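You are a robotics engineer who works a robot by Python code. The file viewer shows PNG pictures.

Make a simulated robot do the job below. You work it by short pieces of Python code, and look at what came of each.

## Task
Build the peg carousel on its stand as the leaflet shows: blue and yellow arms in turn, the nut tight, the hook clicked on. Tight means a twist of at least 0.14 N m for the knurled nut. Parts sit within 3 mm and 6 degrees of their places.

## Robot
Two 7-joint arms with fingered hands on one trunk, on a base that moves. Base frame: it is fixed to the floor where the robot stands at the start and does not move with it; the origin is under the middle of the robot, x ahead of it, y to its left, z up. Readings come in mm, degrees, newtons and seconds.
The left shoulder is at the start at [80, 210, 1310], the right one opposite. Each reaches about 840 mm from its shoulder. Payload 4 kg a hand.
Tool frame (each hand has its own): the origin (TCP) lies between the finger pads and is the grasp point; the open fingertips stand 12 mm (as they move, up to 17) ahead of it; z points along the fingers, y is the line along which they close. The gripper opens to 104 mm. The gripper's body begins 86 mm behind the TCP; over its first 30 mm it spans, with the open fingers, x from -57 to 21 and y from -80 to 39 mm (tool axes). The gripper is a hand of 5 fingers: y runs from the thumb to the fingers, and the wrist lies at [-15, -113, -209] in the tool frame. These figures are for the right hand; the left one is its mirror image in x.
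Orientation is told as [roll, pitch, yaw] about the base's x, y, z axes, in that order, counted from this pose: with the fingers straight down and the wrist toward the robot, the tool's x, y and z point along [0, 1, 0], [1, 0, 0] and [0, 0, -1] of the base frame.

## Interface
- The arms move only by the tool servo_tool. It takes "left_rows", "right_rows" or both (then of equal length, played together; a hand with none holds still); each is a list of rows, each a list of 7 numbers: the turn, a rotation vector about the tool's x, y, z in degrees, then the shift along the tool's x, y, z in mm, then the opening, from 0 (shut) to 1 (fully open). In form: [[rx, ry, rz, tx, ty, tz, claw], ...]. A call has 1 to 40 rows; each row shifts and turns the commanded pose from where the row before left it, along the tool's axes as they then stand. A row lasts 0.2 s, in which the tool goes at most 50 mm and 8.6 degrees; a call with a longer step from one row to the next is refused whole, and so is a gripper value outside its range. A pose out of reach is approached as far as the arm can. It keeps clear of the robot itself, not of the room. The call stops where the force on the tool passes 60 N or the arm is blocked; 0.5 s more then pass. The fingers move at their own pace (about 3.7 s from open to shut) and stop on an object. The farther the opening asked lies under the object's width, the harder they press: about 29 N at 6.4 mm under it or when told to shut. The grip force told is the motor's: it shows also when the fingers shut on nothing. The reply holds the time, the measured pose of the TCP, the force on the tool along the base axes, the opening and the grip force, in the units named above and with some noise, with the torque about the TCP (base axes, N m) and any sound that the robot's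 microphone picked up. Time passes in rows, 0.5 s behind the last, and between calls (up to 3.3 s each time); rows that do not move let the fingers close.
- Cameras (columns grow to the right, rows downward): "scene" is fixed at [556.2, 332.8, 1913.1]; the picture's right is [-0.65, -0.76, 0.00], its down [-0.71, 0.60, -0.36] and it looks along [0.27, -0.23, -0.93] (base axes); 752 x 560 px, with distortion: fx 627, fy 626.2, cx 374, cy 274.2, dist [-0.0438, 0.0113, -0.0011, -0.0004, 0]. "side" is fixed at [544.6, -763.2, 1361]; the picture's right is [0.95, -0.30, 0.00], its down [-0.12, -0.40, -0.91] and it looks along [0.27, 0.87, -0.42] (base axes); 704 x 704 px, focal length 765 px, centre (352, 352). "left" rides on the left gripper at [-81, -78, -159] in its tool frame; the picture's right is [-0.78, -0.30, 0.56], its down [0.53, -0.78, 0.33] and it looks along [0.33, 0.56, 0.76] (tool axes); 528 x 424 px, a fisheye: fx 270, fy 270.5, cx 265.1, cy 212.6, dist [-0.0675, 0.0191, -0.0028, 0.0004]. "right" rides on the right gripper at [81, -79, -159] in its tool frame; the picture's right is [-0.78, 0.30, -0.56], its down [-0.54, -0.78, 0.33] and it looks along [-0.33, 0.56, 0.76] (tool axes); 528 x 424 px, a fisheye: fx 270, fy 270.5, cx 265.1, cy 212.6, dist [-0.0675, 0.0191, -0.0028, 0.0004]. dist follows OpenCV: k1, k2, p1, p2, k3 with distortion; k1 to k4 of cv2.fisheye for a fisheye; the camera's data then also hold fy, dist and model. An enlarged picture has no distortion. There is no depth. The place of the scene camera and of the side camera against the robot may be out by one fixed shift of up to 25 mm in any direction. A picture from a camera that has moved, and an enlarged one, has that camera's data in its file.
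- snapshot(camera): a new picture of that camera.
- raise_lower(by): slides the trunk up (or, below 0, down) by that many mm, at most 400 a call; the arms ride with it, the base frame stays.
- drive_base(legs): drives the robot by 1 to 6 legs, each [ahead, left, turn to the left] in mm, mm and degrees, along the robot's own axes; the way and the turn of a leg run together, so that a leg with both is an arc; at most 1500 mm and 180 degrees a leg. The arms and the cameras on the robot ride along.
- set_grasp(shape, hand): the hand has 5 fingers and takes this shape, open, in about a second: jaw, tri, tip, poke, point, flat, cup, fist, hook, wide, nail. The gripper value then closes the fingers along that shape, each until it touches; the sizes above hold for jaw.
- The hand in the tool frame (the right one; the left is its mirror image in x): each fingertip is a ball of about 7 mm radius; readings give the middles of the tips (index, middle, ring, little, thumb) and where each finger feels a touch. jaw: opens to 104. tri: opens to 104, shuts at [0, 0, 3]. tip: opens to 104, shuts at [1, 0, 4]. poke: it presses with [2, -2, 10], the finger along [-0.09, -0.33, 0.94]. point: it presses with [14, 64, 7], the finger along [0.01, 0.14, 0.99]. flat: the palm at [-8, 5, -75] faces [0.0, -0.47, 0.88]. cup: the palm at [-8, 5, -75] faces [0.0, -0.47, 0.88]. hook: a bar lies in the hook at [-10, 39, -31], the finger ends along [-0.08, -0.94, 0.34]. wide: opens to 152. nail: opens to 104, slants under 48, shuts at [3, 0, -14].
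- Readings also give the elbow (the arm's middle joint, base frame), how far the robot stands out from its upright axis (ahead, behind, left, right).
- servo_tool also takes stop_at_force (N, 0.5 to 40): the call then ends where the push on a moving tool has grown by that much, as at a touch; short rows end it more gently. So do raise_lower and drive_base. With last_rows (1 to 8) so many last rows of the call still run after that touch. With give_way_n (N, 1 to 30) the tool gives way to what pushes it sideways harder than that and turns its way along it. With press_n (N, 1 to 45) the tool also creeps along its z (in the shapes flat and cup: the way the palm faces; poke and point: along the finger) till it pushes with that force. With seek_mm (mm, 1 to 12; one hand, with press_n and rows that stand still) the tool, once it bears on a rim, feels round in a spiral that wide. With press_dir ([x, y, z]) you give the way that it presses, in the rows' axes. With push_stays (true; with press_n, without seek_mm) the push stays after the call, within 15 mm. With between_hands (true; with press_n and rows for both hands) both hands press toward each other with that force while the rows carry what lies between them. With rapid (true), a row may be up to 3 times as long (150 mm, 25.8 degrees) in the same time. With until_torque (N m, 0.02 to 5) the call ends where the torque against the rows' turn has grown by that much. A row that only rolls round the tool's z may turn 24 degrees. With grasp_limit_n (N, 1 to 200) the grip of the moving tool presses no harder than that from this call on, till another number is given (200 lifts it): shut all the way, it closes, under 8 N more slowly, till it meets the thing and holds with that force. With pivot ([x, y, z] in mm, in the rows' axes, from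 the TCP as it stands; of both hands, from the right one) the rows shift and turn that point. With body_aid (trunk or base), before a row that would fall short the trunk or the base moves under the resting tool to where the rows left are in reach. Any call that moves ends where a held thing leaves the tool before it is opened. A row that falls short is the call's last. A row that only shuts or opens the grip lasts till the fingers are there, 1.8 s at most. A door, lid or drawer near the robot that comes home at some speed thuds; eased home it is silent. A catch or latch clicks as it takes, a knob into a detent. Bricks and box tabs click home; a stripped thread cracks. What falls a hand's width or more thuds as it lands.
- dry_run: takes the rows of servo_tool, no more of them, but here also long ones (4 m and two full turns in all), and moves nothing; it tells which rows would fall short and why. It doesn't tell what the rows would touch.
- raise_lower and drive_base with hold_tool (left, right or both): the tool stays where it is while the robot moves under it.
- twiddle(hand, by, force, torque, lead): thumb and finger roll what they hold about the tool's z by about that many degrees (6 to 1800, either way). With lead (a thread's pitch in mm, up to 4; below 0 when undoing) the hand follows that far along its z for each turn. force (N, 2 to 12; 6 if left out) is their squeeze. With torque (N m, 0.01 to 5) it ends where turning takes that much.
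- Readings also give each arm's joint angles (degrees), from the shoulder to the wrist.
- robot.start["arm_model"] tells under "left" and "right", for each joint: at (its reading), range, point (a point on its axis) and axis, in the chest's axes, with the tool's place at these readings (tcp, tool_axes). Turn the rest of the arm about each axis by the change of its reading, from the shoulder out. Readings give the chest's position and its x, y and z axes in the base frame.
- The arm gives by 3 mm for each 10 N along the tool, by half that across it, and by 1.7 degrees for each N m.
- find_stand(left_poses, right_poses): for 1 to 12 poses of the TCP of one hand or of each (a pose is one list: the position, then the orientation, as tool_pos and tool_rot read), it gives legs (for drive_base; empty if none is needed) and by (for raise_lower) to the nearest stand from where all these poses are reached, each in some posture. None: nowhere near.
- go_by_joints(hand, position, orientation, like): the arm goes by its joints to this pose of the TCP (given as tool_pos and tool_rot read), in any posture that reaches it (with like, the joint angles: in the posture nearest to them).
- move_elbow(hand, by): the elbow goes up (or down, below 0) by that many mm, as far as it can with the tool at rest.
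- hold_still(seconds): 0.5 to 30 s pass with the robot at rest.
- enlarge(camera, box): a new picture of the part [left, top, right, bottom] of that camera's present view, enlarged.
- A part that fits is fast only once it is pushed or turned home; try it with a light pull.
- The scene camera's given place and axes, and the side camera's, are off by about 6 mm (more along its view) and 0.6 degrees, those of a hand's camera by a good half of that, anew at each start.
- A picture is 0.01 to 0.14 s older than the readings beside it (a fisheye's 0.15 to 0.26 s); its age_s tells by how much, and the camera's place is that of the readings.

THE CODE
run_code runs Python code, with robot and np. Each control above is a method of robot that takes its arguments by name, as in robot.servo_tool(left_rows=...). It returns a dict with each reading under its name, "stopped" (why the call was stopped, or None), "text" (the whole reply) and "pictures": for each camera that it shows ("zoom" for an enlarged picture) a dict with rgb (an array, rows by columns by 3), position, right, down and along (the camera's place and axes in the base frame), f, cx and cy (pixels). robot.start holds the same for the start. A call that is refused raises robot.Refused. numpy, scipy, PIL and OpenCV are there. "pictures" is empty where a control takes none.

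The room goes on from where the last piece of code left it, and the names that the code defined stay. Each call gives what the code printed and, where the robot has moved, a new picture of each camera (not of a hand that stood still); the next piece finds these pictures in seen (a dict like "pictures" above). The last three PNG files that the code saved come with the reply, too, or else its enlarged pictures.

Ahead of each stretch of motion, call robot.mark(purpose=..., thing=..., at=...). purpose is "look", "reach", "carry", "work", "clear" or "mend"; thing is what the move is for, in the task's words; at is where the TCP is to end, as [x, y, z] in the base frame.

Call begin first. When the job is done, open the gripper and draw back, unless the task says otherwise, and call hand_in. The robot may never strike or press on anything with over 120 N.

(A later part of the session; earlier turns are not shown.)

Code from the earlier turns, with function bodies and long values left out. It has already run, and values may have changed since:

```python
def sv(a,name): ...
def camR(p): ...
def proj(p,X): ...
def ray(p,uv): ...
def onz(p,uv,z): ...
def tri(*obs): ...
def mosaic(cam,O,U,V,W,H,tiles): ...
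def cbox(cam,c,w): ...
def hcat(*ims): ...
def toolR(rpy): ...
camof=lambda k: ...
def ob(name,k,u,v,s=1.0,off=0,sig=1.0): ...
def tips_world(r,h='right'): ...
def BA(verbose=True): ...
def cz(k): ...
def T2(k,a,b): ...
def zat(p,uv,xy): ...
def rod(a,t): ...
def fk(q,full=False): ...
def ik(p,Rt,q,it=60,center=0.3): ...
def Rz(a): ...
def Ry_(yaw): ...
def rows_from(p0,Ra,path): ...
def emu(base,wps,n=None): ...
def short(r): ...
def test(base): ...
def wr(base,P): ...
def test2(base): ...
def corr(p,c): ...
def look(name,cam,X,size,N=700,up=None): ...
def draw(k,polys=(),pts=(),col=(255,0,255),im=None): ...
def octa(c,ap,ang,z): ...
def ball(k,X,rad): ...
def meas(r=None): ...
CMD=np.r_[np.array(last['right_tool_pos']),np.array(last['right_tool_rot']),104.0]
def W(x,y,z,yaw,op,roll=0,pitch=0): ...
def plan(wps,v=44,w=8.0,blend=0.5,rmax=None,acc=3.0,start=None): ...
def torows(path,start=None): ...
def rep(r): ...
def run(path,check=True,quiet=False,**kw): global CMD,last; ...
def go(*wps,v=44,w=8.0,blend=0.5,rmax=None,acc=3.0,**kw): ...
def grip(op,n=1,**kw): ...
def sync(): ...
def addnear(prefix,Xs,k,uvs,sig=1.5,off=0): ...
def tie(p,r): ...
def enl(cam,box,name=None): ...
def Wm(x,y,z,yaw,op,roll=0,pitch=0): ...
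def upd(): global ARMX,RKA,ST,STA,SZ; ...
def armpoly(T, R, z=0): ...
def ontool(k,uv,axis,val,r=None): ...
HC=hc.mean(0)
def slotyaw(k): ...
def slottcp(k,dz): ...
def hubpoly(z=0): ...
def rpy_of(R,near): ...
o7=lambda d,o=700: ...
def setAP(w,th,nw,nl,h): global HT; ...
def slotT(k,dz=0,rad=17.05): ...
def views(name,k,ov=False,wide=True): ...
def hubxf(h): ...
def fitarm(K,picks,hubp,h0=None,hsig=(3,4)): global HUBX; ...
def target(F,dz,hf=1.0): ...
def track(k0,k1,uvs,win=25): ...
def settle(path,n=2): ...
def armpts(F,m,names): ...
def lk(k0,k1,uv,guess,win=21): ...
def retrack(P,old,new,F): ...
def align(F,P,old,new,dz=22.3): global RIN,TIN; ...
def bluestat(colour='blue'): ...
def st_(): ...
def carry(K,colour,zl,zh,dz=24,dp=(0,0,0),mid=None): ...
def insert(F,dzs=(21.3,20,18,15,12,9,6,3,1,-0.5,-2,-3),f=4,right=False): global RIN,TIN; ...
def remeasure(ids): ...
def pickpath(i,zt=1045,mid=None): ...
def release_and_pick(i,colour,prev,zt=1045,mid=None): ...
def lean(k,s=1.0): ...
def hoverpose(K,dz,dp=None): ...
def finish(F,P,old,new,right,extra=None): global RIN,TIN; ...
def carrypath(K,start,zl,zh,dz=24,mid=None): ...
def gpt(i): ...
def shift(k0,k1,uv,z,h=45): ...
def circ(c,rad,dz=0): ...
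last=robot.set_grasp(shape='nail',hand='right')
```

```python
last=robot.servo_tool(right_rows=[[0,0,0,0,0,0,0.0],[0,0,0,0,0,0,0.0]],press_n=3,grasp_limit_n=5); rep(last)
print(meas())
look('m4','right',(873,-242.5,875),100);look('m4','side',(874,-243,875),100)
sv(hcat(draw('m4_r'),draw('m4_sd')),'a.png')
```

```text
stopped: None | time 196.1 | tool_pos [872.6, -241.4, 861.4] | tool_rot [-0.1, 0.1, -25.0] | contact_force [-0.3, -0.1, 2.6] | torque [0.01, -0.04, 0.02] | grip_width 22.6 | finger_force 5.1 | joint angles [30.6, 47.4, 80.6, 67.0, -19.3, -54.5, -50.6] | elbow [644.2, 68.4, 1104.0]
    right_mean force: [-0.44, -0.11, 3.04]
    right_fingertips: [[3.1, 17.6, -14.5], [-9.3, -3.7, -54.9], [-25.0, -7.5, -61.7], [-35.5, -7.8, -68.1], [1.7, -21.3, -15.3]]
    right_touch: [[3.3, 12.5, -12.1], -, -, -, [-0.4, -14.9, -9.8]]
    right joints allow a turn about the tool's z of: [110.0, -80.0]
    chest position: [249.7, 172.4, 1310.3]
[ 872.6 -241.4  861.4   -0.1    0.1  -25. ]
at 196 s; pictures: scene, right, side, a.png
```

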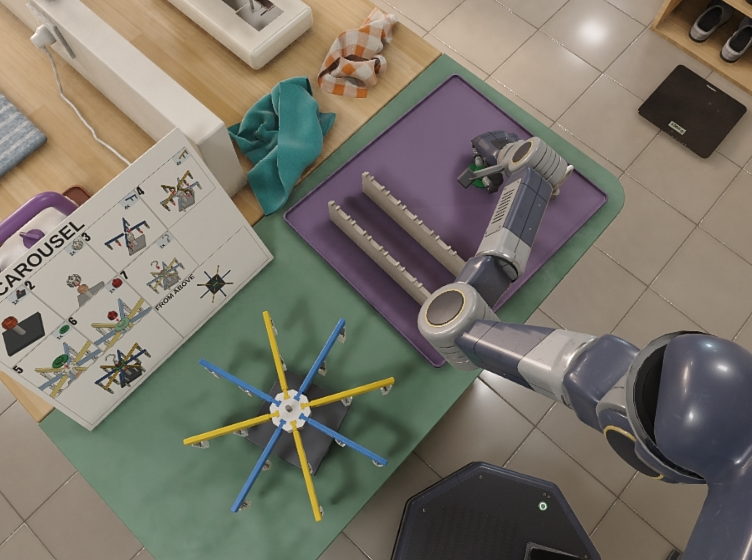

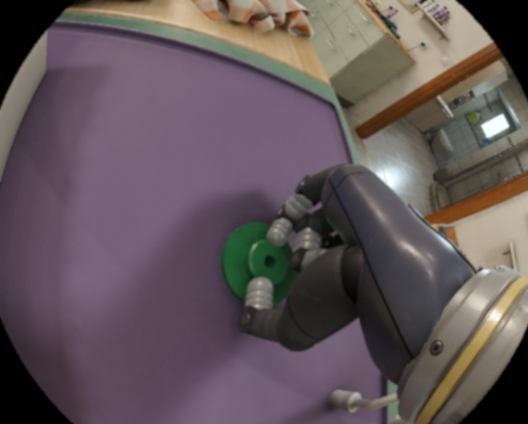

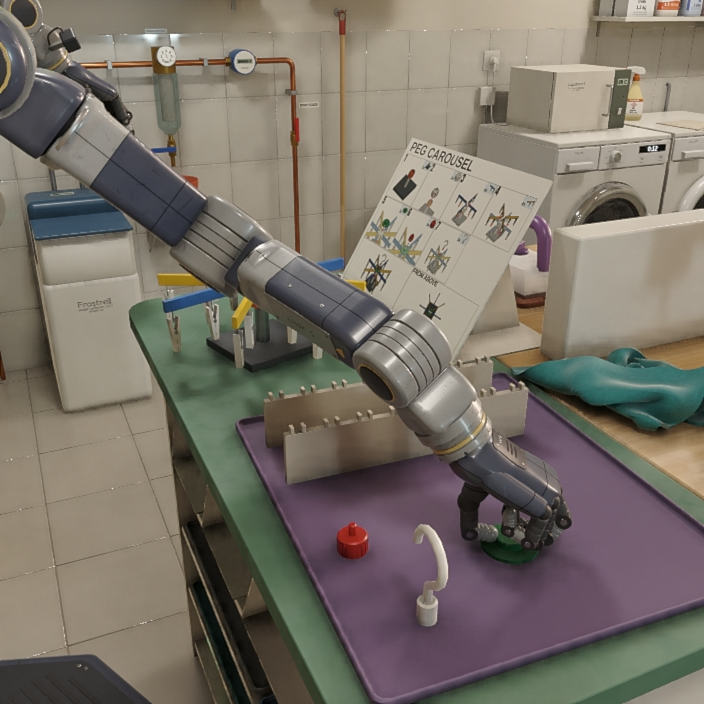

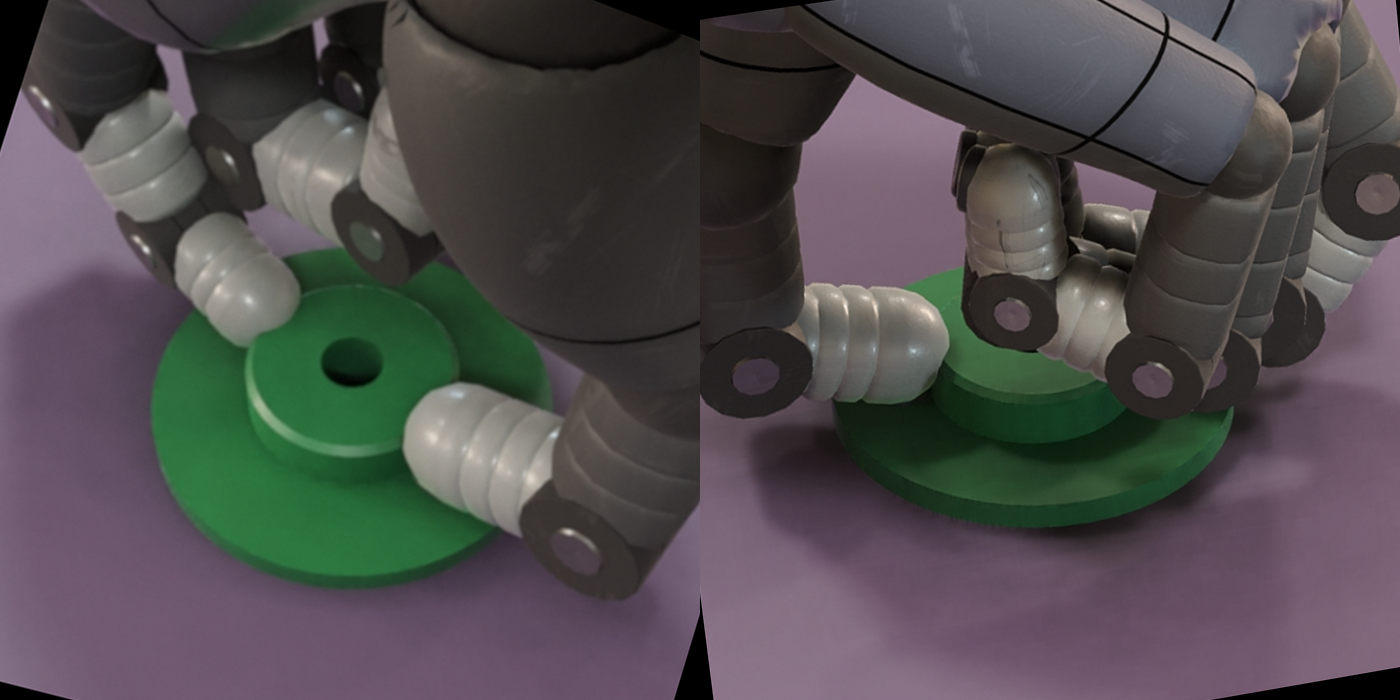

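```python
CMD[:]=[872.5,-241.6,861.2,0,0,-25,0]
robot.mark(purpose='carry',thing='green cap',at=[735,307,1012])
rows=[[0,0,0,0,0,-d,0] for d in (2,4,6,8,8)]
last=robot.servo_tool(right_rows=rows); rep(last)
CMD[2]+=28
look('m5','right',(873,-242.5,903),100);look('m5','side',(874,-243,903),100)
sv(hcat(draw('m5_r'),draw('m5_sd')),'a.png')
```

```text
stopped: None | time 197.5 | tool_pos [873.1, -240.9, 887.2] | tool_rot [0.0, 0.1, -24.9] | contact_force [0.8, -0.7, -0.6] | torque [0.01, -0.02, 0.0] | grip_width 21.7 | finger_force 5.5 | joint angles [29.7, 48.9, 79.4, 70.8, -20.8, -58.4, -49.5] | elbow [650.6, 68.4, 1108.1]
    right_fingertips: [[2.9, 17.5, -13.0], [-8.5, -3.3, -56.7], [-24.9, -5.3, -64.0], [-37.1, -6.1, -68.8], [2.3, -20.4, -14.2]]
    right_touch: [[2.7, 13.3, -13.0], -, -, -, [0.8, -14.8, -10.7]]
    right joints allow a turn about the tool's z of: [110.0, -80.0]
    chest position: [250.2, 172.2, 1310.2]
at 197 s; pictures: scene, right, side, a.png
```

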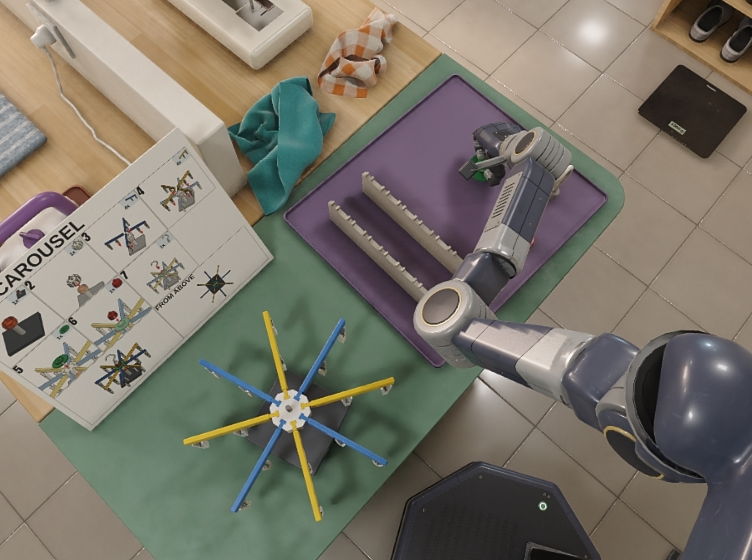

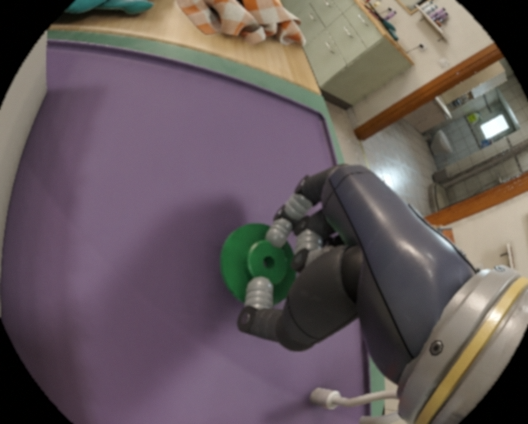

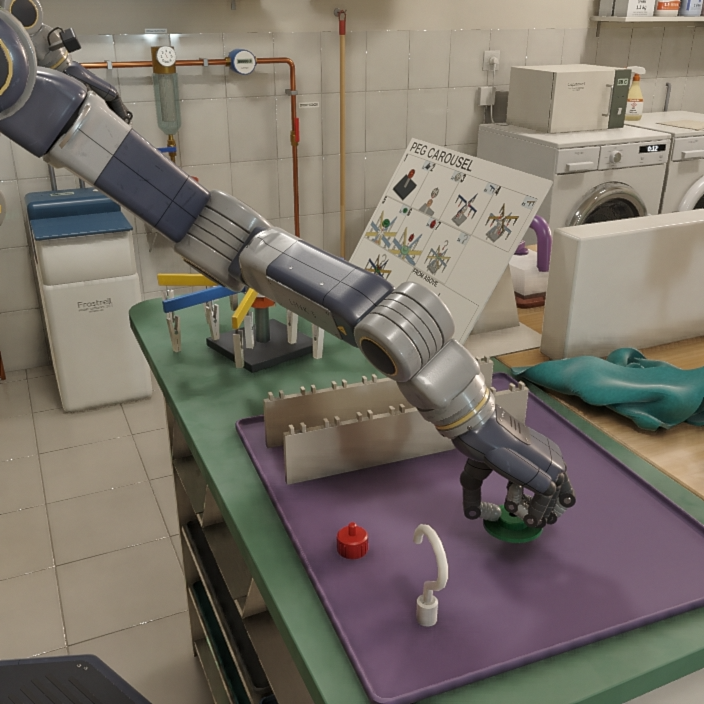

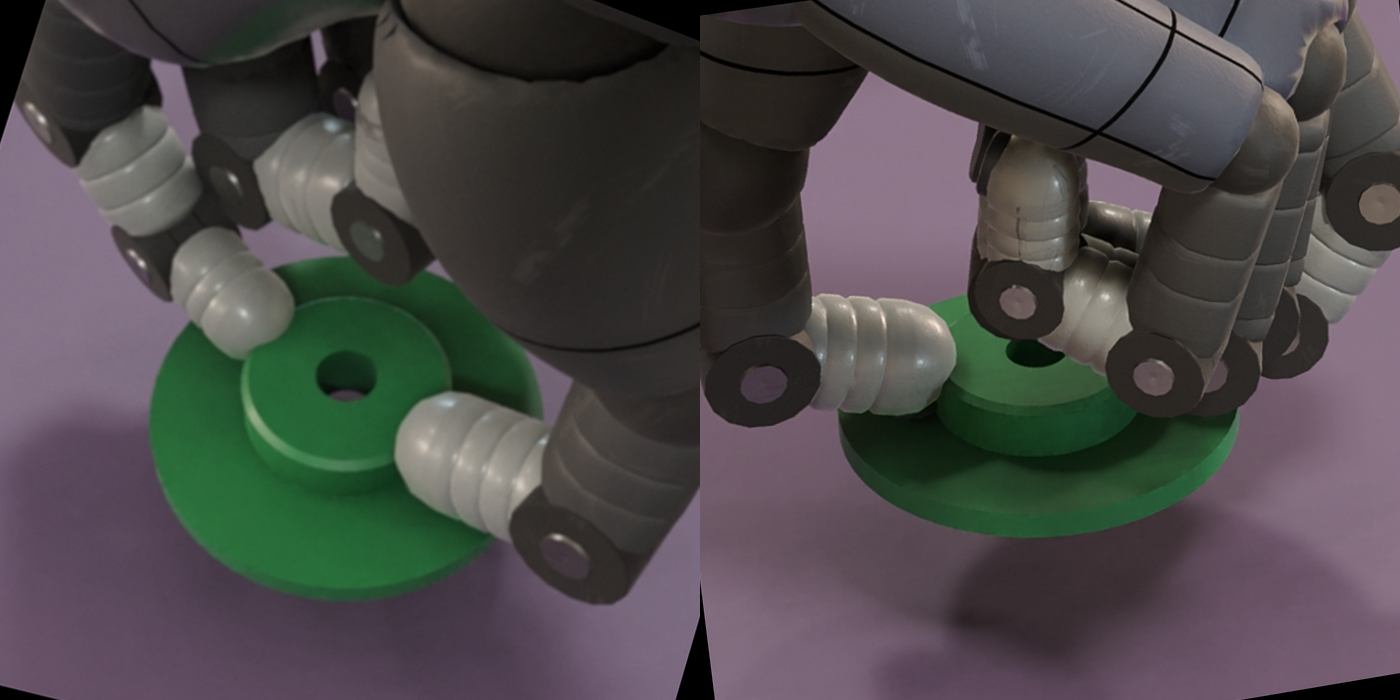

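```python
import cv2
from scipy.optimize import least_squares
from scipy.spatial.transform import Rotation as Rot
c=cz('m5_r'); print(type(c), [k for k in c.keys()])
def ring(c0,n,rad,dz,N=180):
    n=np.array(n,float); n/=np.linalg.norm(n)
    a=np.cross(n,[0,1,0]); a/=np.linalg.norm(a); b=np.cross(n,a)
    t=np.linspace(0,2*np.pi,N)
    return np.array(c0)+dz*n+rad*(np.outer(np.cos(t),a)+np.outer(np.sin(t),b))
def projN(k,P):
    return np.array([proj(cz(k),p) for p in P])
def greenedge(k,bg):
    im=draw(k).astype(float)
    g=(im[...,1]>im[...,0]*1.25+3)&(im[...,1]>im[...,2]*1.15)
    b=bg(im)
    g8=g.astype(np.uint8)
    cs,_=cv2.findContours(g8,cv2.RETR_EXTERNAL,cv2.CHAIN_APPROX_NONE)
    P=max(cs,key=len)[:,0,:]
    bd=cv2.dilate(cv2.erode(b.astype(np.uint8),np.ones((5,5),np.uint8)),np.ones((13,13),np.uint8))
    return P[bd[P[:,1],P[:,0]]>0].astype(float)
purple=lambda im:(im[...,0]>im[...,1]*1.12)&(im[...,2]>im[...,1]*1.0)
E={k:greenedge(k,purple) for k in ('m5_r','m5_sd')}
def sil(k,c0,n,R=29,h=4):
    P=np.vstack([projN(k,ring(c0,n,R,0,90)),projN(k,ring(c0,n,R,h,90))]).astype(np.float32)
    return cv2.convexHull(P)
def fitcap(k,pts,c0,free=True):
    def res(x):
        H=sil(k,x[:3],[x[3],x[4],1])
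        return np.array([cv2.pointPolygonTest(H,(float(p[0]),float(p[1])),True) for p in pts[::4]])
    s=least_squares(res,[*c0,0,0],loss='soft_l1',diff_step=None,x_scale=[1,1,1,.02,.02],jac='3-point',method='trf') if False else None
    x=np.array([*c0,0,0],float); st=np.array([.05,.05,.05,.002,.002])
    for it in range(12):
        r0=res(x); w=1/np.sqrt(1+(r0/ max(1.0,np.median(abs(r0))*2))**2)
        J=np.array([(res(x+np.eye(5)[i]*st[i])-r0)/st[i] for i in range(5)]).T
        x-=np.linalg.lstsq(J*w[:,None],r0*w,rcond=None)[0]
    return x,np.median(abs(res(x)))
ims=[]
m=meas(); Rt=toolR(m[3:6])
for k in E:
    x,e=fitcap(k,E[k],(873,-240,890))
    print(k,np.round(x,3),e,'tool',np.round(Rt.T@(x[:3]-m[:3]),2),'tilt deg',np.degrees(x[3:]).round(1))
    n=[x[3],x[4],1]
    ims.append(draw(k,polys=[ring(x[:3],n,29,4),ring(x[:3],n,14,12),ring(x[:3],n,4.4,12),ring(x[:3],n,4.4,0)]))
sv(hcat(*ims),'a.png')
```

```text
<class 'dict'> ['position', 'right', 'down', 'along', 'f', 'cx', 'cy', 'age_s', 'rgb', 'rawpos', 'tool', 'Rv']
m5_r [ 872.4  -239.52  888.53   -0.01    0.04] 0.2632382394789329 tool [ 0.96 -1.21 -1.33] tilt deg [-0.5  2.4]
m5_sd [ 877.63 -234.22  883.89   -0.01    0.03] 0.2702759609631581 tool [7.96 1.3  3.3 ] tilt deg [-0.6  1.8]
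at 197 s; pictures: a.png
```

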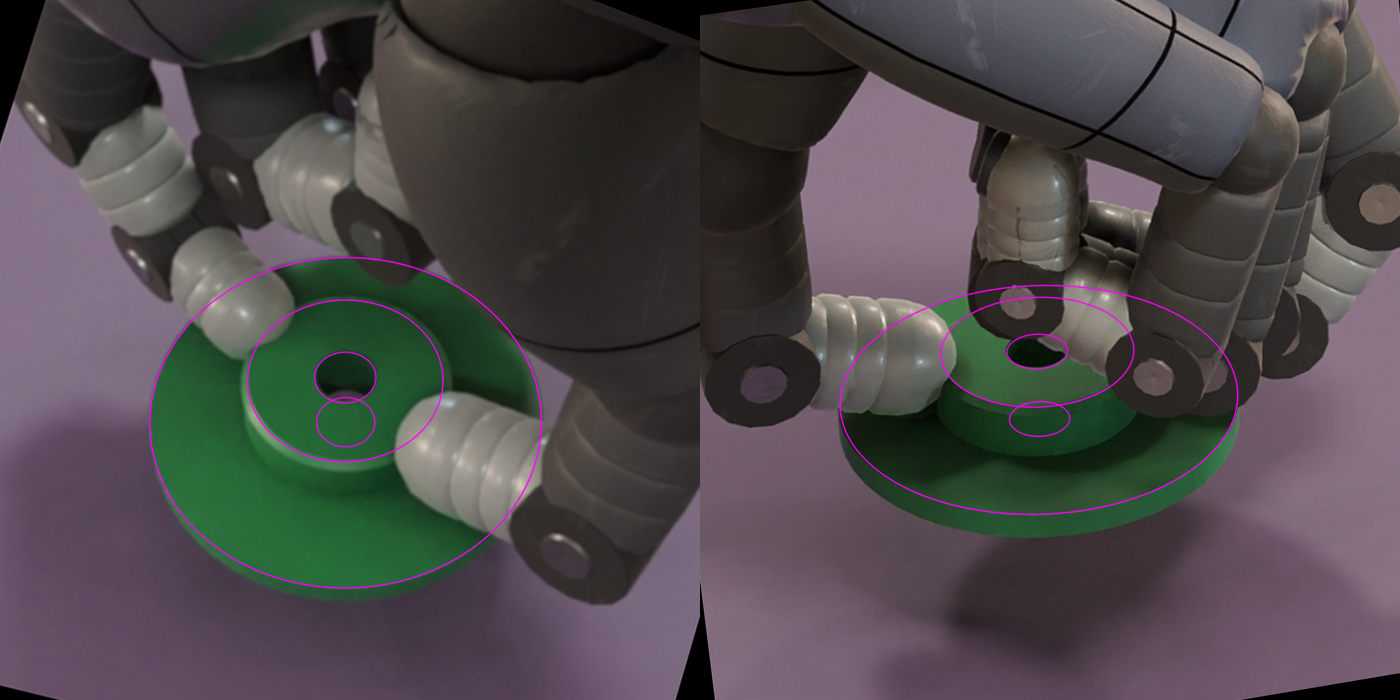

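```python
yaw=36
off=toolR([0,0,yaw])@np.array([1.0,-1.2,-1.5])
tgt=np.array([HC[0]+0.15,HC[1]+1.2,1013])-off
print(tgt)
r=go(W(868,-225,985,-22,0),W(790,60,1060,12,0),W(tgt[0],tgt[1],1050,yaw,0),W(tgt[0],tgt[1],tgt[2],yaw,0),v=36,w=6)
r=grip(0,1)
look('n1','right',(735,308,1000),190);look('n1','side',(735,308,1005),90)
sv(hcat(draw('n1_r'),draw('n1_sd')),'a.png')
```

```text
[ 736.44  308.88 1011.5 ]
stopped: None | time 202.3 | tool_pos [734.1, 312.3, 1009.4] | tool_rot [0.0, -0.1, 35.9] | contact_force [-0.3, -0.9, 0.1] | torque [-0.01, 0.0, 0.04] | grip_width 21.6 | finger_force 4.4 | joint angles [-65.8, 43.1, 78.0, 111.3, -26.8, -81.7, -31.2] | elbow [376.3, 236.8, 1087.9]
    right_fingertips: [[2.9, 17.5, -13.0], [-8.5, -3.3, -56.7], [-24.9, -5.3, -64.0], [-37.1, -6.1, -68.8], [2.3, -20.4, -14.2]]
    right_touch: [[3.2, 13.7, -11.9], -, -, -, [-0.8, -15.7, -9.3]]
    right joints allow a turn about the tool's z of: [190.0, -60.0]
    chest position: [250.2, 173.6, 1309.7]
    meas-cmd [-2.34  3.42 -2.1   0.   -0.1  -0.1 ]
stopped: None | time 203.4 | tool_pos [735.5, 310.1, 1009.3] | tool_rot [0.0, -0.1, 35.9] | contact_force [0.6, 0.4, 0.0] | torque [0.04, 0.0, 0.02] | grip_width 21.6 | finger_force 5.2 | joint angles [-65.7, 42.9, 78.2, 111.5, -26.5, -81.8, -31.4] | elbow [379.3, 235.3, 1084.6]
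    right_mean force: [-0.09, -0.02, 0.09]
    right_fingertips: [[2.9, 17.5, -13.0], [-8.5, -3.3, -56.7], [-24.9, -5.3, -64.0], [-37.1, -6.1, -68.8], [2.3, -20.4, -14.2]]
    right_touch: [[3.2, 13.2, -12.7], -, -, -, [-0.3, -15.1, -10.2]]
    right joints allow a turn about the tool's z of: [190.0, -60.0]
    chest position: [250.2, 173.5, 1309.7]
    meas-cmd [-0.94  1.22 -2.2   0.   -0.1  -0.1 ]
at 203 s; pictures: scene, right, side, a.png
```

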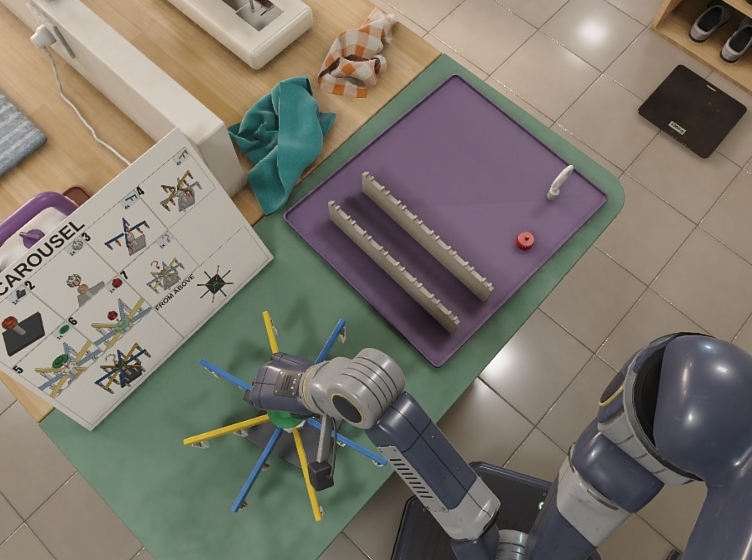

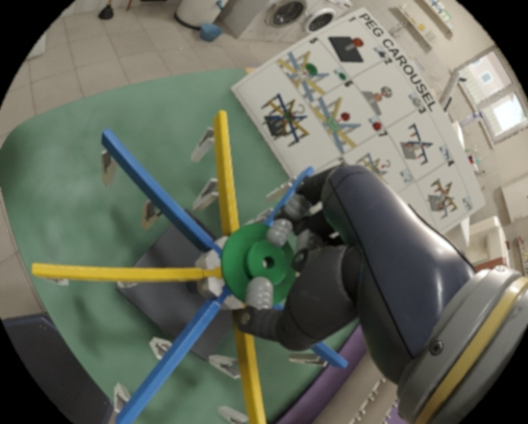

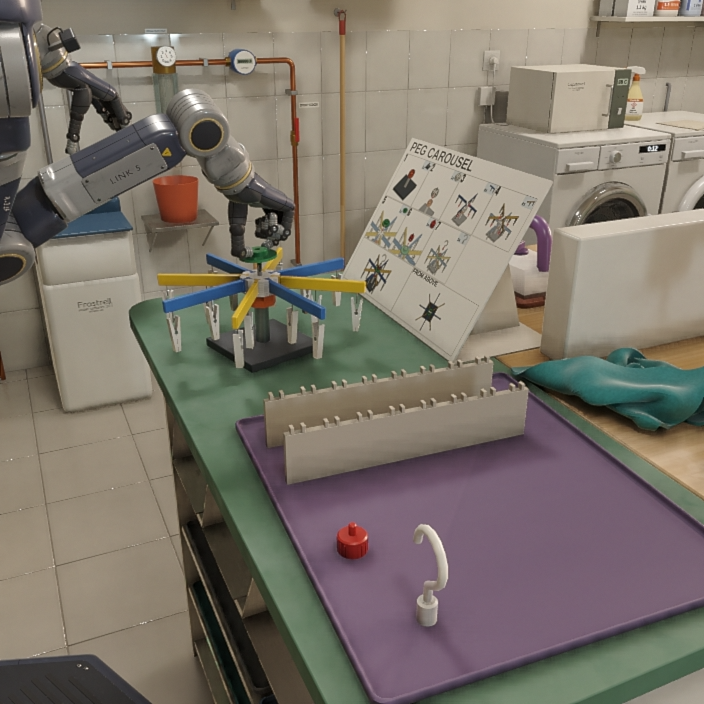

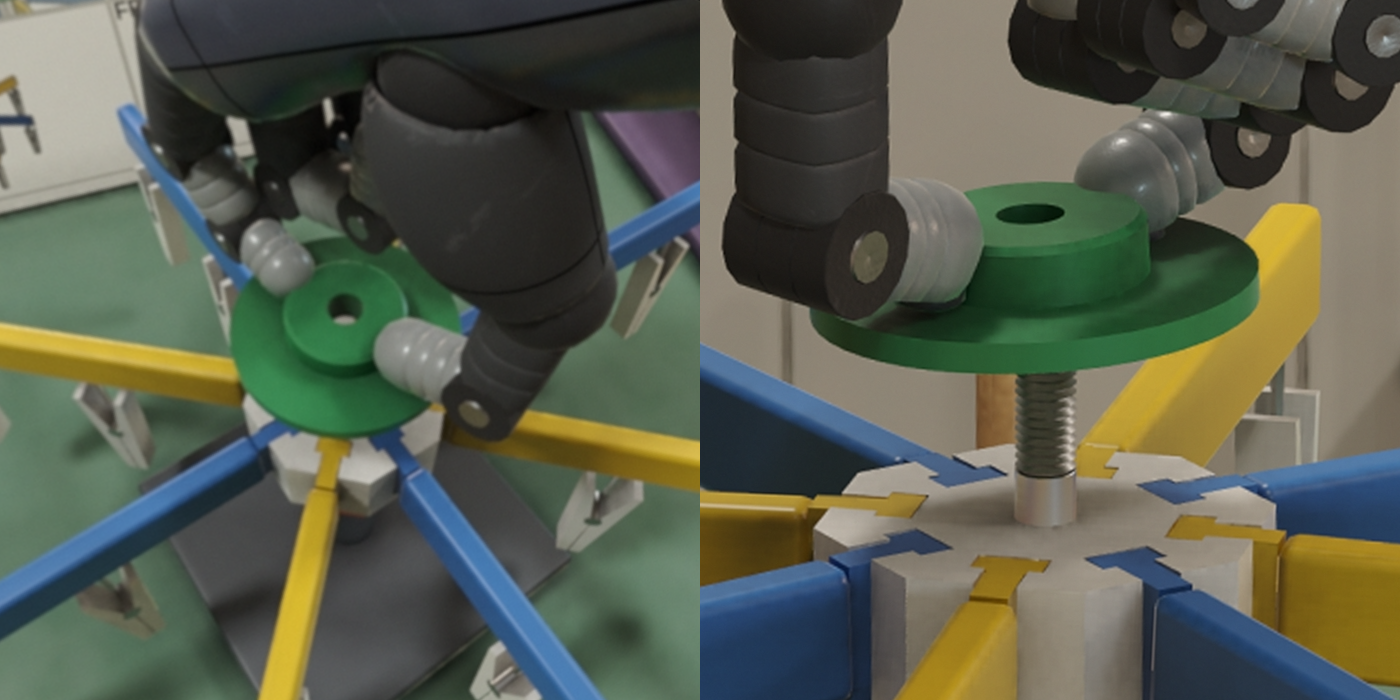

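```python
look('n2','right',(735,309,997),100)
look('n2','scene',(735,308,1000),120)
def edgepts(k,sel):
    im=draw(k).astype(float)
    g=(im[...,1]>im[...,0]*1.75+1)&(im[...,1]>im[...,2]*1.45)
    g8=cv2.morphologyEx(g.astype(np.uint8),cv2.MORPH_CLOSE,np.ones((3,3),np.uint8))
    cs,_=cv2.findContours(g8,cv2.RETR_EXTERNAL,cv2.CHAIN_APPROX_NONE)
    P=max(cs,key=len)[:,0,:].astype(float)
    return P[sel(P)]
Ps=edgepts('n1_sd',lambda P:(P[:,1]>318)|((P[:,0]>490)))
x,e=fitcap('n1_sd',Ps,(734,308,1011)); print(np.round(x,3),e,np.degrees(x[3:]))
n=[x[3],x[4],1]
a=draw('n1_sd',polys=[ring(x[:3],n,29,4),ring(x[:3],n,14,12),ring(x[:3],n,4.4,12),ring(x[:3],n,4.4,0)])
sv(hcat(a,draw('n2_r',polys=hubpoly()),draw('n2_sc',polys=hubpoly()))[:,:2000],'a.png')
```

```text
[781.51 551.14 928.95  -0.09   0.11] 1.4492817038489727 [-4.88  6.29]
at 203 s; pictures: a.png
```

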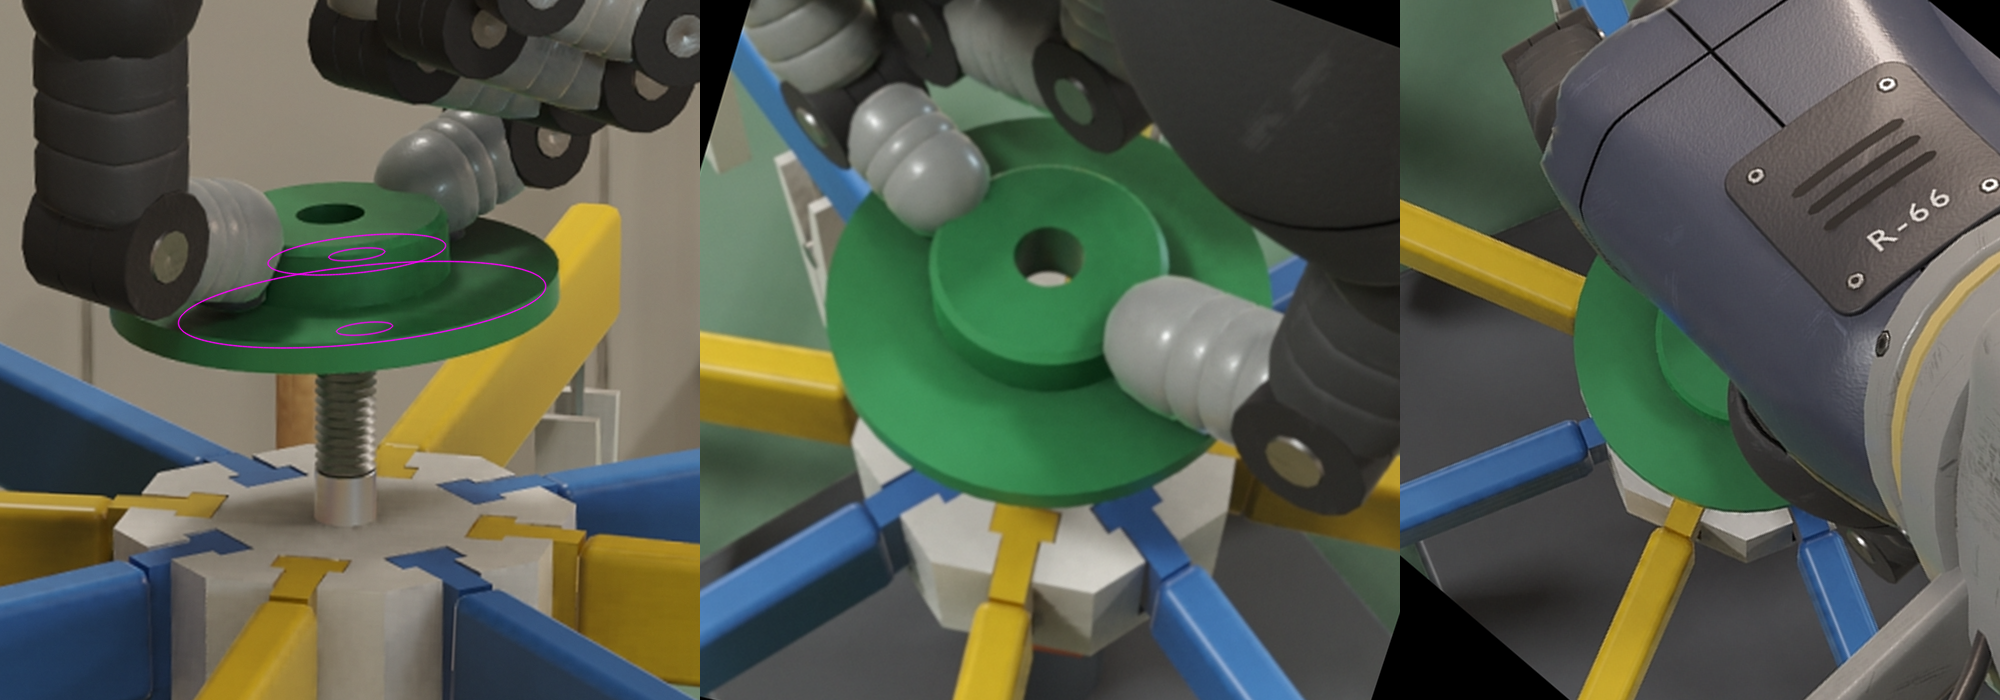

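```python
from scipy.ndimage import map_coordinates, gaussian_filter
def snap(k,pts,nrm,rng=8):
    im=gaussian_filter(draw(k).astype(float),(0.8,0.8,0)); out=[]
    s=np.arange(-rng,rng+.01,.25)
    for p,n in zip(pts,nrm):
        q=p+np.outer(s,n)
        v=np.stack([map_coordinates(im[...,c],[q[:,1],q[:,0]],order=1) for c in range(3)],1)
        g=np.linalg.norm(v[4:]-v[:-4],axis=1); i=g.argmax()
        w=np.clip(g-0.7*g[i],0,None)*(abs(np.arange(len(g))-i)<10)
        out.append(p+n*(w@s[2:-2])/w.sum())
    return np.array(out)
def silpts(k,x,sel,R=29,h=4):
    H=sil(k,x[:3],[x[3],x[4],1],R,h)[:,0,:].astype(float)
    t=np.roll(H,-1,0)-np.roll(H,1,0); n=np.stack([t[:,1],-t[:,0]],1); n/=np.linalg.norm(n,axis=1)[:,None]
    m=sel(H); return H[m],n[m]
def fitmulti(sels,x,R=29,h=4,extra=None,rngs=(12,6,4)):
    x=np.array(x,float); st=np.array([.05,.05,.05,.002,.002])
    for rng in rngs:
        P={k:snap(k,*silpts(k,x,s,R,h),rng) for k,s in sels.items()}
        def res(x):
            o=[]
            for k in P:
                H=sil(k,x[:3],[x[3],x[4],1],R,h)
                o+=[cv2.pointPolygonTest(H,(float(p[0]),float(p[1])),True) for p in P[k]]
            if extra: o+=list(extra(x))
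            return np.array(o)
        for it in range(5):
            r0=res(x); w=1/np.sqrt(1+(r0/max(0.7,np.median(abs(r0))*2))**2)
            J=np.array([(res(x+np.eye(5)[i]*st[i])-r0)/st[i] for i in range(5)]).T
            x-=np.linalg.lstsq(J*w[:,None],r0*w,rcond=None)[0]
    return x,np.median(abs(res(x))),P
def axpt(x,d):
    n=np.array([x[3],x[4],1]);return x[:3]+d*n/np.linalg.norm(n)
sels={'n1_sd':lambda H:(H[:,1]>322)|(H[:,0]>490),'n2_sc':lambda H:(H[:,0]<375)&(H[:,1]>275)}
ex=lambda x:3*(np.array(proj(cz('n1_sd'),axpt(x,12)))-(330,213))
x,e,P=fitmulti(sels,[733.5,307.5,1010.5,-0.08,0,],extra=ex); print('fixed',np.round(x,3),e,np.degrees(x[3:]))
ex=lambda x:3*(np.array(proj(cz('n2_r'),axpt(x,12)))-(349,256))
xr,e,P2=fitmulti({'n2_r':lambda H:((H[:,0]<500)&(H[:,1]>230))},[734,310,1010.8,-0.05,0],extra=ex); print('hand',np.round(xr,3),e,np.degrees(xr[3:]))
cp=lambda x:[ring(x[:3],[x[3],x[4],1],*a) for a in ((29,4),(29,0),(14,12),(4.4,12))]
hp=hubpoly(); print(np.array(hp).shape)
sv(hcat(draw('n1_sd',polys=cp(x)+[hp]),draw('n2_r',polys=cp(xr)+[hp]),draw('n2_sc',polys=cp(x)+[hp]))[:,:2000],'a.png')
```

```text
Traceback (most recent call last):
  File "code84", line 37, in <module>
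    x,e,P=fitmulti(sels,[733.5,307.5,1010.5,-0.08,0,],extra=ex); print('fixed',np.round(x,3),e,np.degrees(x[3:]))
          ~~~~~~~~^^^^^^^^^^^^^^^^^^^^^^^^^^^^^^^^^^^^^^^^^^^^^
  File "code84", line 29, in fitmulti
    r0=res(x); w=1/np.sqrt(1+(r0/max(0.7,np.median(abs(r0))*2))**2)
  File "code84", line 27, in res
    return np.array(o)
           ~~~~~~~~^^^
ValueError: setting an array element with a sequence. The requested array has an inhomogeneous shape after 1 dimensions. The detected shape was (89,) + inhomogeneous part.
at 203 s; pictures: none, as the robot has not moved
```

```python
def projN(k,P): return np.array(proj(cz(k),np.array(P))).reshape(-1,2)
p1=lambda k,X: projN(k,X)[0]
ex=lambda x:3*(p1('n1_sd',axpt(x,12))-(330,213))
x,e,P=fitmulti(sels,[733.5,307.5,1010.5,-0.08,0,],extra=ex); print('fixed',np.round(x,3),e,np.degrees(x[3:]))
ex=lambda x:3*(p1('n2_r',axpt(x,12))-(349,256))
xr,e,P2=fitmulti({'n2_r':lambda H:((H[:,0]<500)&(H[:,1]>230))},[734,310,1010.8,-0.05,0],extra=ex); print('hand',np.round(xr,3),e,np.degrees(xr[3:]))
cp=lambda x:[ring(x[:3],[x[3],x[4],1],*a) for a in ((29,4),(29,0),(14,12),(4.4,12))]
hp=hubpoly(); print(np.array(hp).shape)
sv(hcat(draw('n1_sd',polys=cp(x)+[hp]),draw('n2_r',polys=cp(xr)+[hp]),draw('n2_sc',polys=cp(x)+[hp]))[:,:2000],'a.png')
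```

```text
fixed [ 733.05  308.79 1011.29   -0.04    0.  ] 0.33148546419003655 [-2.58  0.26]
hand [ 733.72  310.14 1011.34   -0.06    0.  ] 0.28774209150468943 [-3.37  0.08]
(72, 3)
at 203 s; pictures: a.png
```

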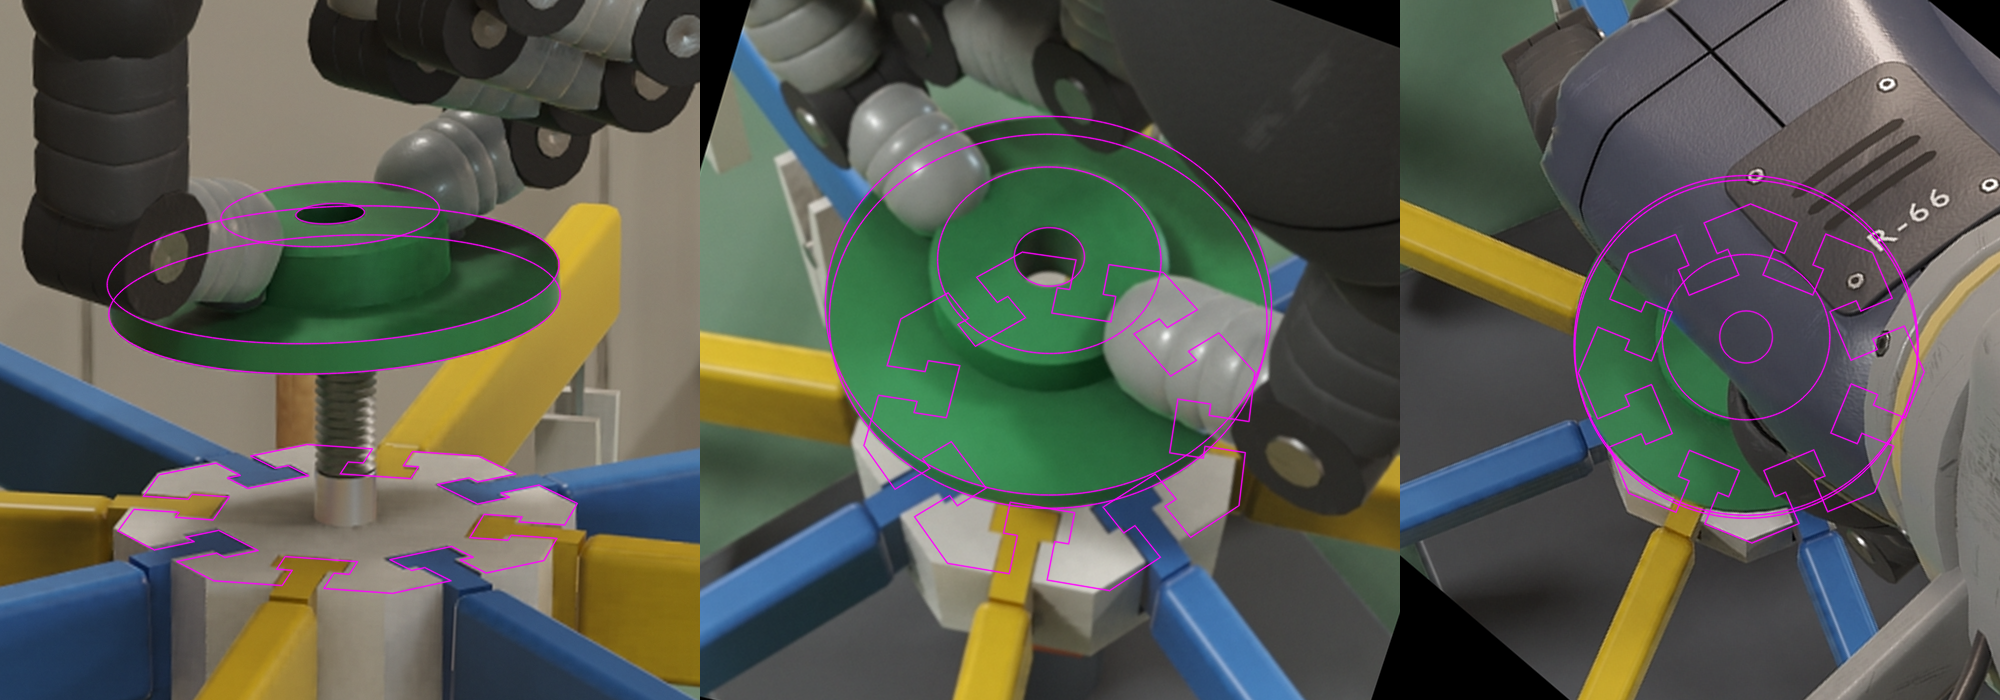

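```python
c=CMD.copy()
p=plan([W(c[0]+1.0,c[1]-0.4,c[2]-2.5,36,0,roll=1.6,pitch=2.2)],v=1.5,w=1.2)
r=run(settle(p,1))
def capnow(tag,z):
    look(tag,'side',(735,308,z-6),90);look(tag,'right',(735,309,z-14),100);look(tag,'scene',(735,308,z-11),120)
    sels={tag+'_sd':lambda H:(H[:,1]>322)|(H[:,0]>490),tag+'_sc':lambda H:(H[:,0]<375)&(H[:,1]>275)}
    x,e,P=fitmulti(sels,[734.3,308,z,0,0]); print('fixed',np.round(x,2),e,np.degrees(x[3:]))
    xr,e,P2=fitmulti({tag+'_r':lambda H:((H[:,0]<500)&(H[:,1]>230))},[735,309.6,z,0,0],extra=lambda y:[5*(y[2]-x[2])]); print('hand',np.round(xr,2),e,np.degrees(xr[3:]))
    sv(hcat(draw(tag+'_sd',polys=cp(x)+[hp]),draw(tag+'_r',polys=cp(xr)+[hp]),draw(tag+'_sc',polys=cp(x)+[hp]))[:,:2000],'a.png')
capnow('n3',1009)
```

```text
stopped: None | time 204.9 | tool_pos [736.5, 307.8, 1005.9] | tool_rot [1.3, 2.0, 35.9] | contact_force [0.7, 1.0, -0.1] | torque [0.02, -0.01, -0.01] | grip_width 21.6 | finger_force 4.9 | joint angles [-62.9, 44.1, 77.5, 109.9, -26.8, -84.0, -32.2] | elbow [388.6, 240.8, 1089.5]
    right_fingertips: [[2.9, 17.5, -13.0], [-8.5, -3.3, -56.7], [-24.9, -5.3, -64.0], [-37.1, -6.1, -68.8], [2.3, -20.4, -14.2]]
    right_touch: [[2.9, 12.9, -11.7], -, -, -, [0.1, -14.8, -10.4]]
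    right joints allow a turn about the tool's z of: [190.0, -60.0]
    chest position: [250.2, 173.6, 1309.7]
    meas-cmd [-0.94 -0.68 -3.1  -0.3  -0.2  -0.1 ]
fixed [ 734.87  306.73 1007.87   -0.      0.01] 0.3383070590662874 [-0.07  0.56]
hand [ 734.94  307.98 1007.88   -0.02   -0.  ] 0.24874250632649103 [-1.28 -0.1 ]
at 205 s; pictures: scene, right, side, a.png
```

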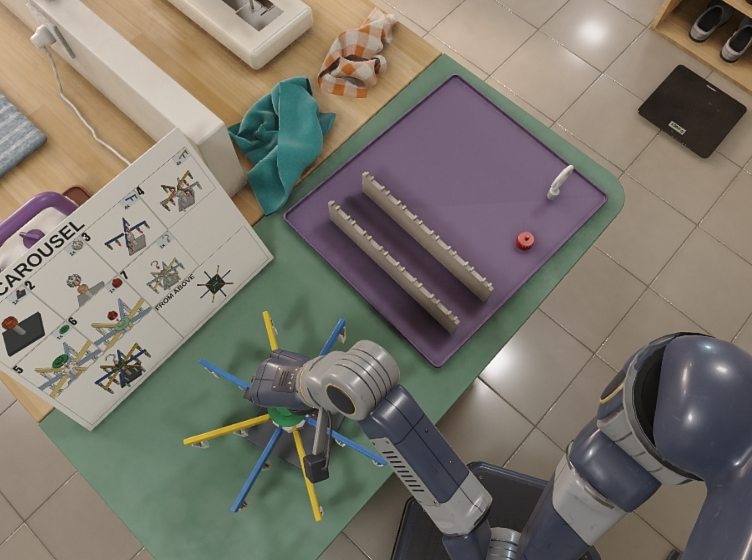

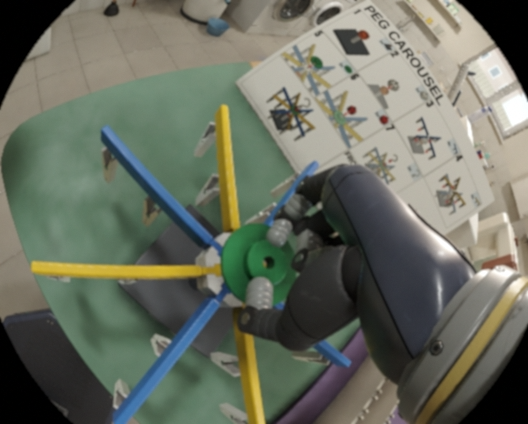

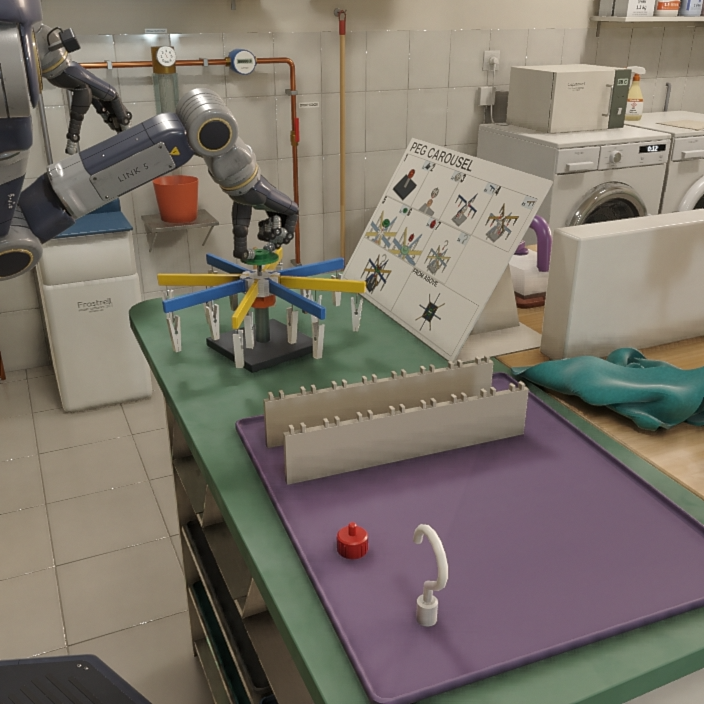

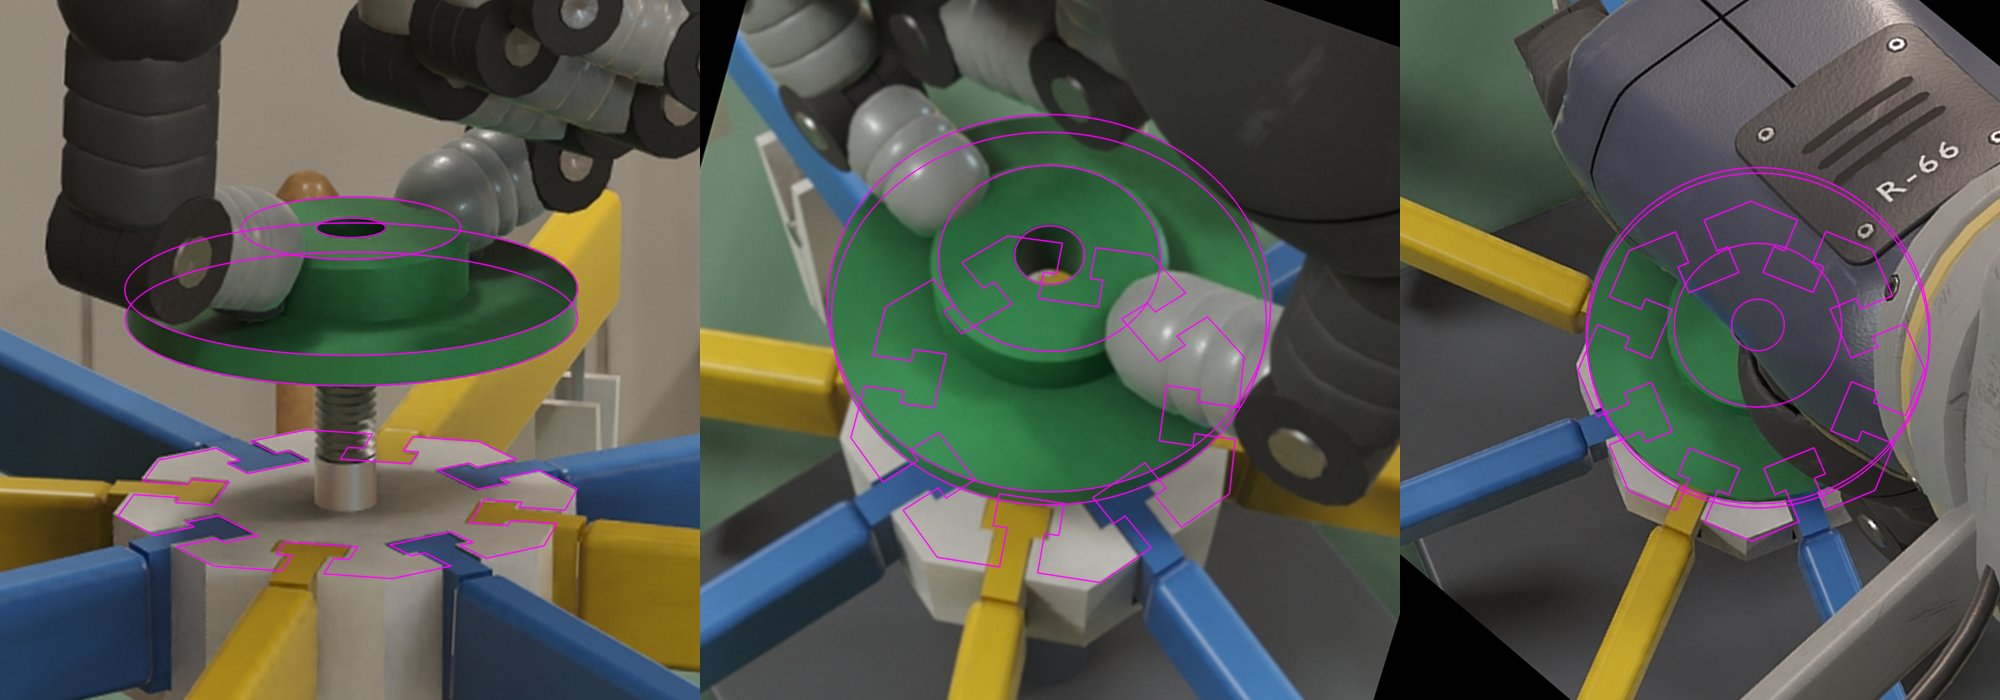

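```python
c=CMD.copy()
p=plan([W(c[0]-0.4,c[1]+1.4,c[2],36,0,roll=1.6,pitch=2.2)],v=1.5,w=1.2)
r=run(p)
capnow('n4',1008)
```

```text
stopped: None | time 205.8 | tool_pos [736.3, 309.5, 1008.0] | tool_rot [1.3, 2.0, 35.9] | contact_force [0.4, -0.5, -0.8] | torque [0.04, 0.02, -0.02] | grip_width 21.6 | finger_force 4.9 | joint angles [-62.7, 44.3, 77.3, 109.7, -27.0, -83.9, -32.1] | elbow [387.6, 245.5, 1092.1]
    right_fingertips: [[2.9, 17.5, -13.0], [-8.5, -3.3, -56.7], [-24.9, -5.3, -64.0], [-37.1, -6.1, -68.8], [2.3, -20.4, -14.2]]
    right_touch: [[3.0, 13.3, -11.4], -, -, -, [0.3, -15.4, -10.1]]
    right joints allow a turn about the tool's z of: [190.0, -60.0]
    chest position: [250.3, 173.6, 1309.7]
    meas-cmd [-0.74 -0.38 -1.   -0.3  -0.2  -0.1 ]
fixed [ 735.33  307.95 1008.53   -0.      0.01] 0.2533500019320432 [-0.1   0.51]
hand [ 735.18  309.71 1008.55   -0.01   -0.02] 0.21108437897525414 [-0.43 -1.07]
at 206 s; pictures: scene, side, a.png
```

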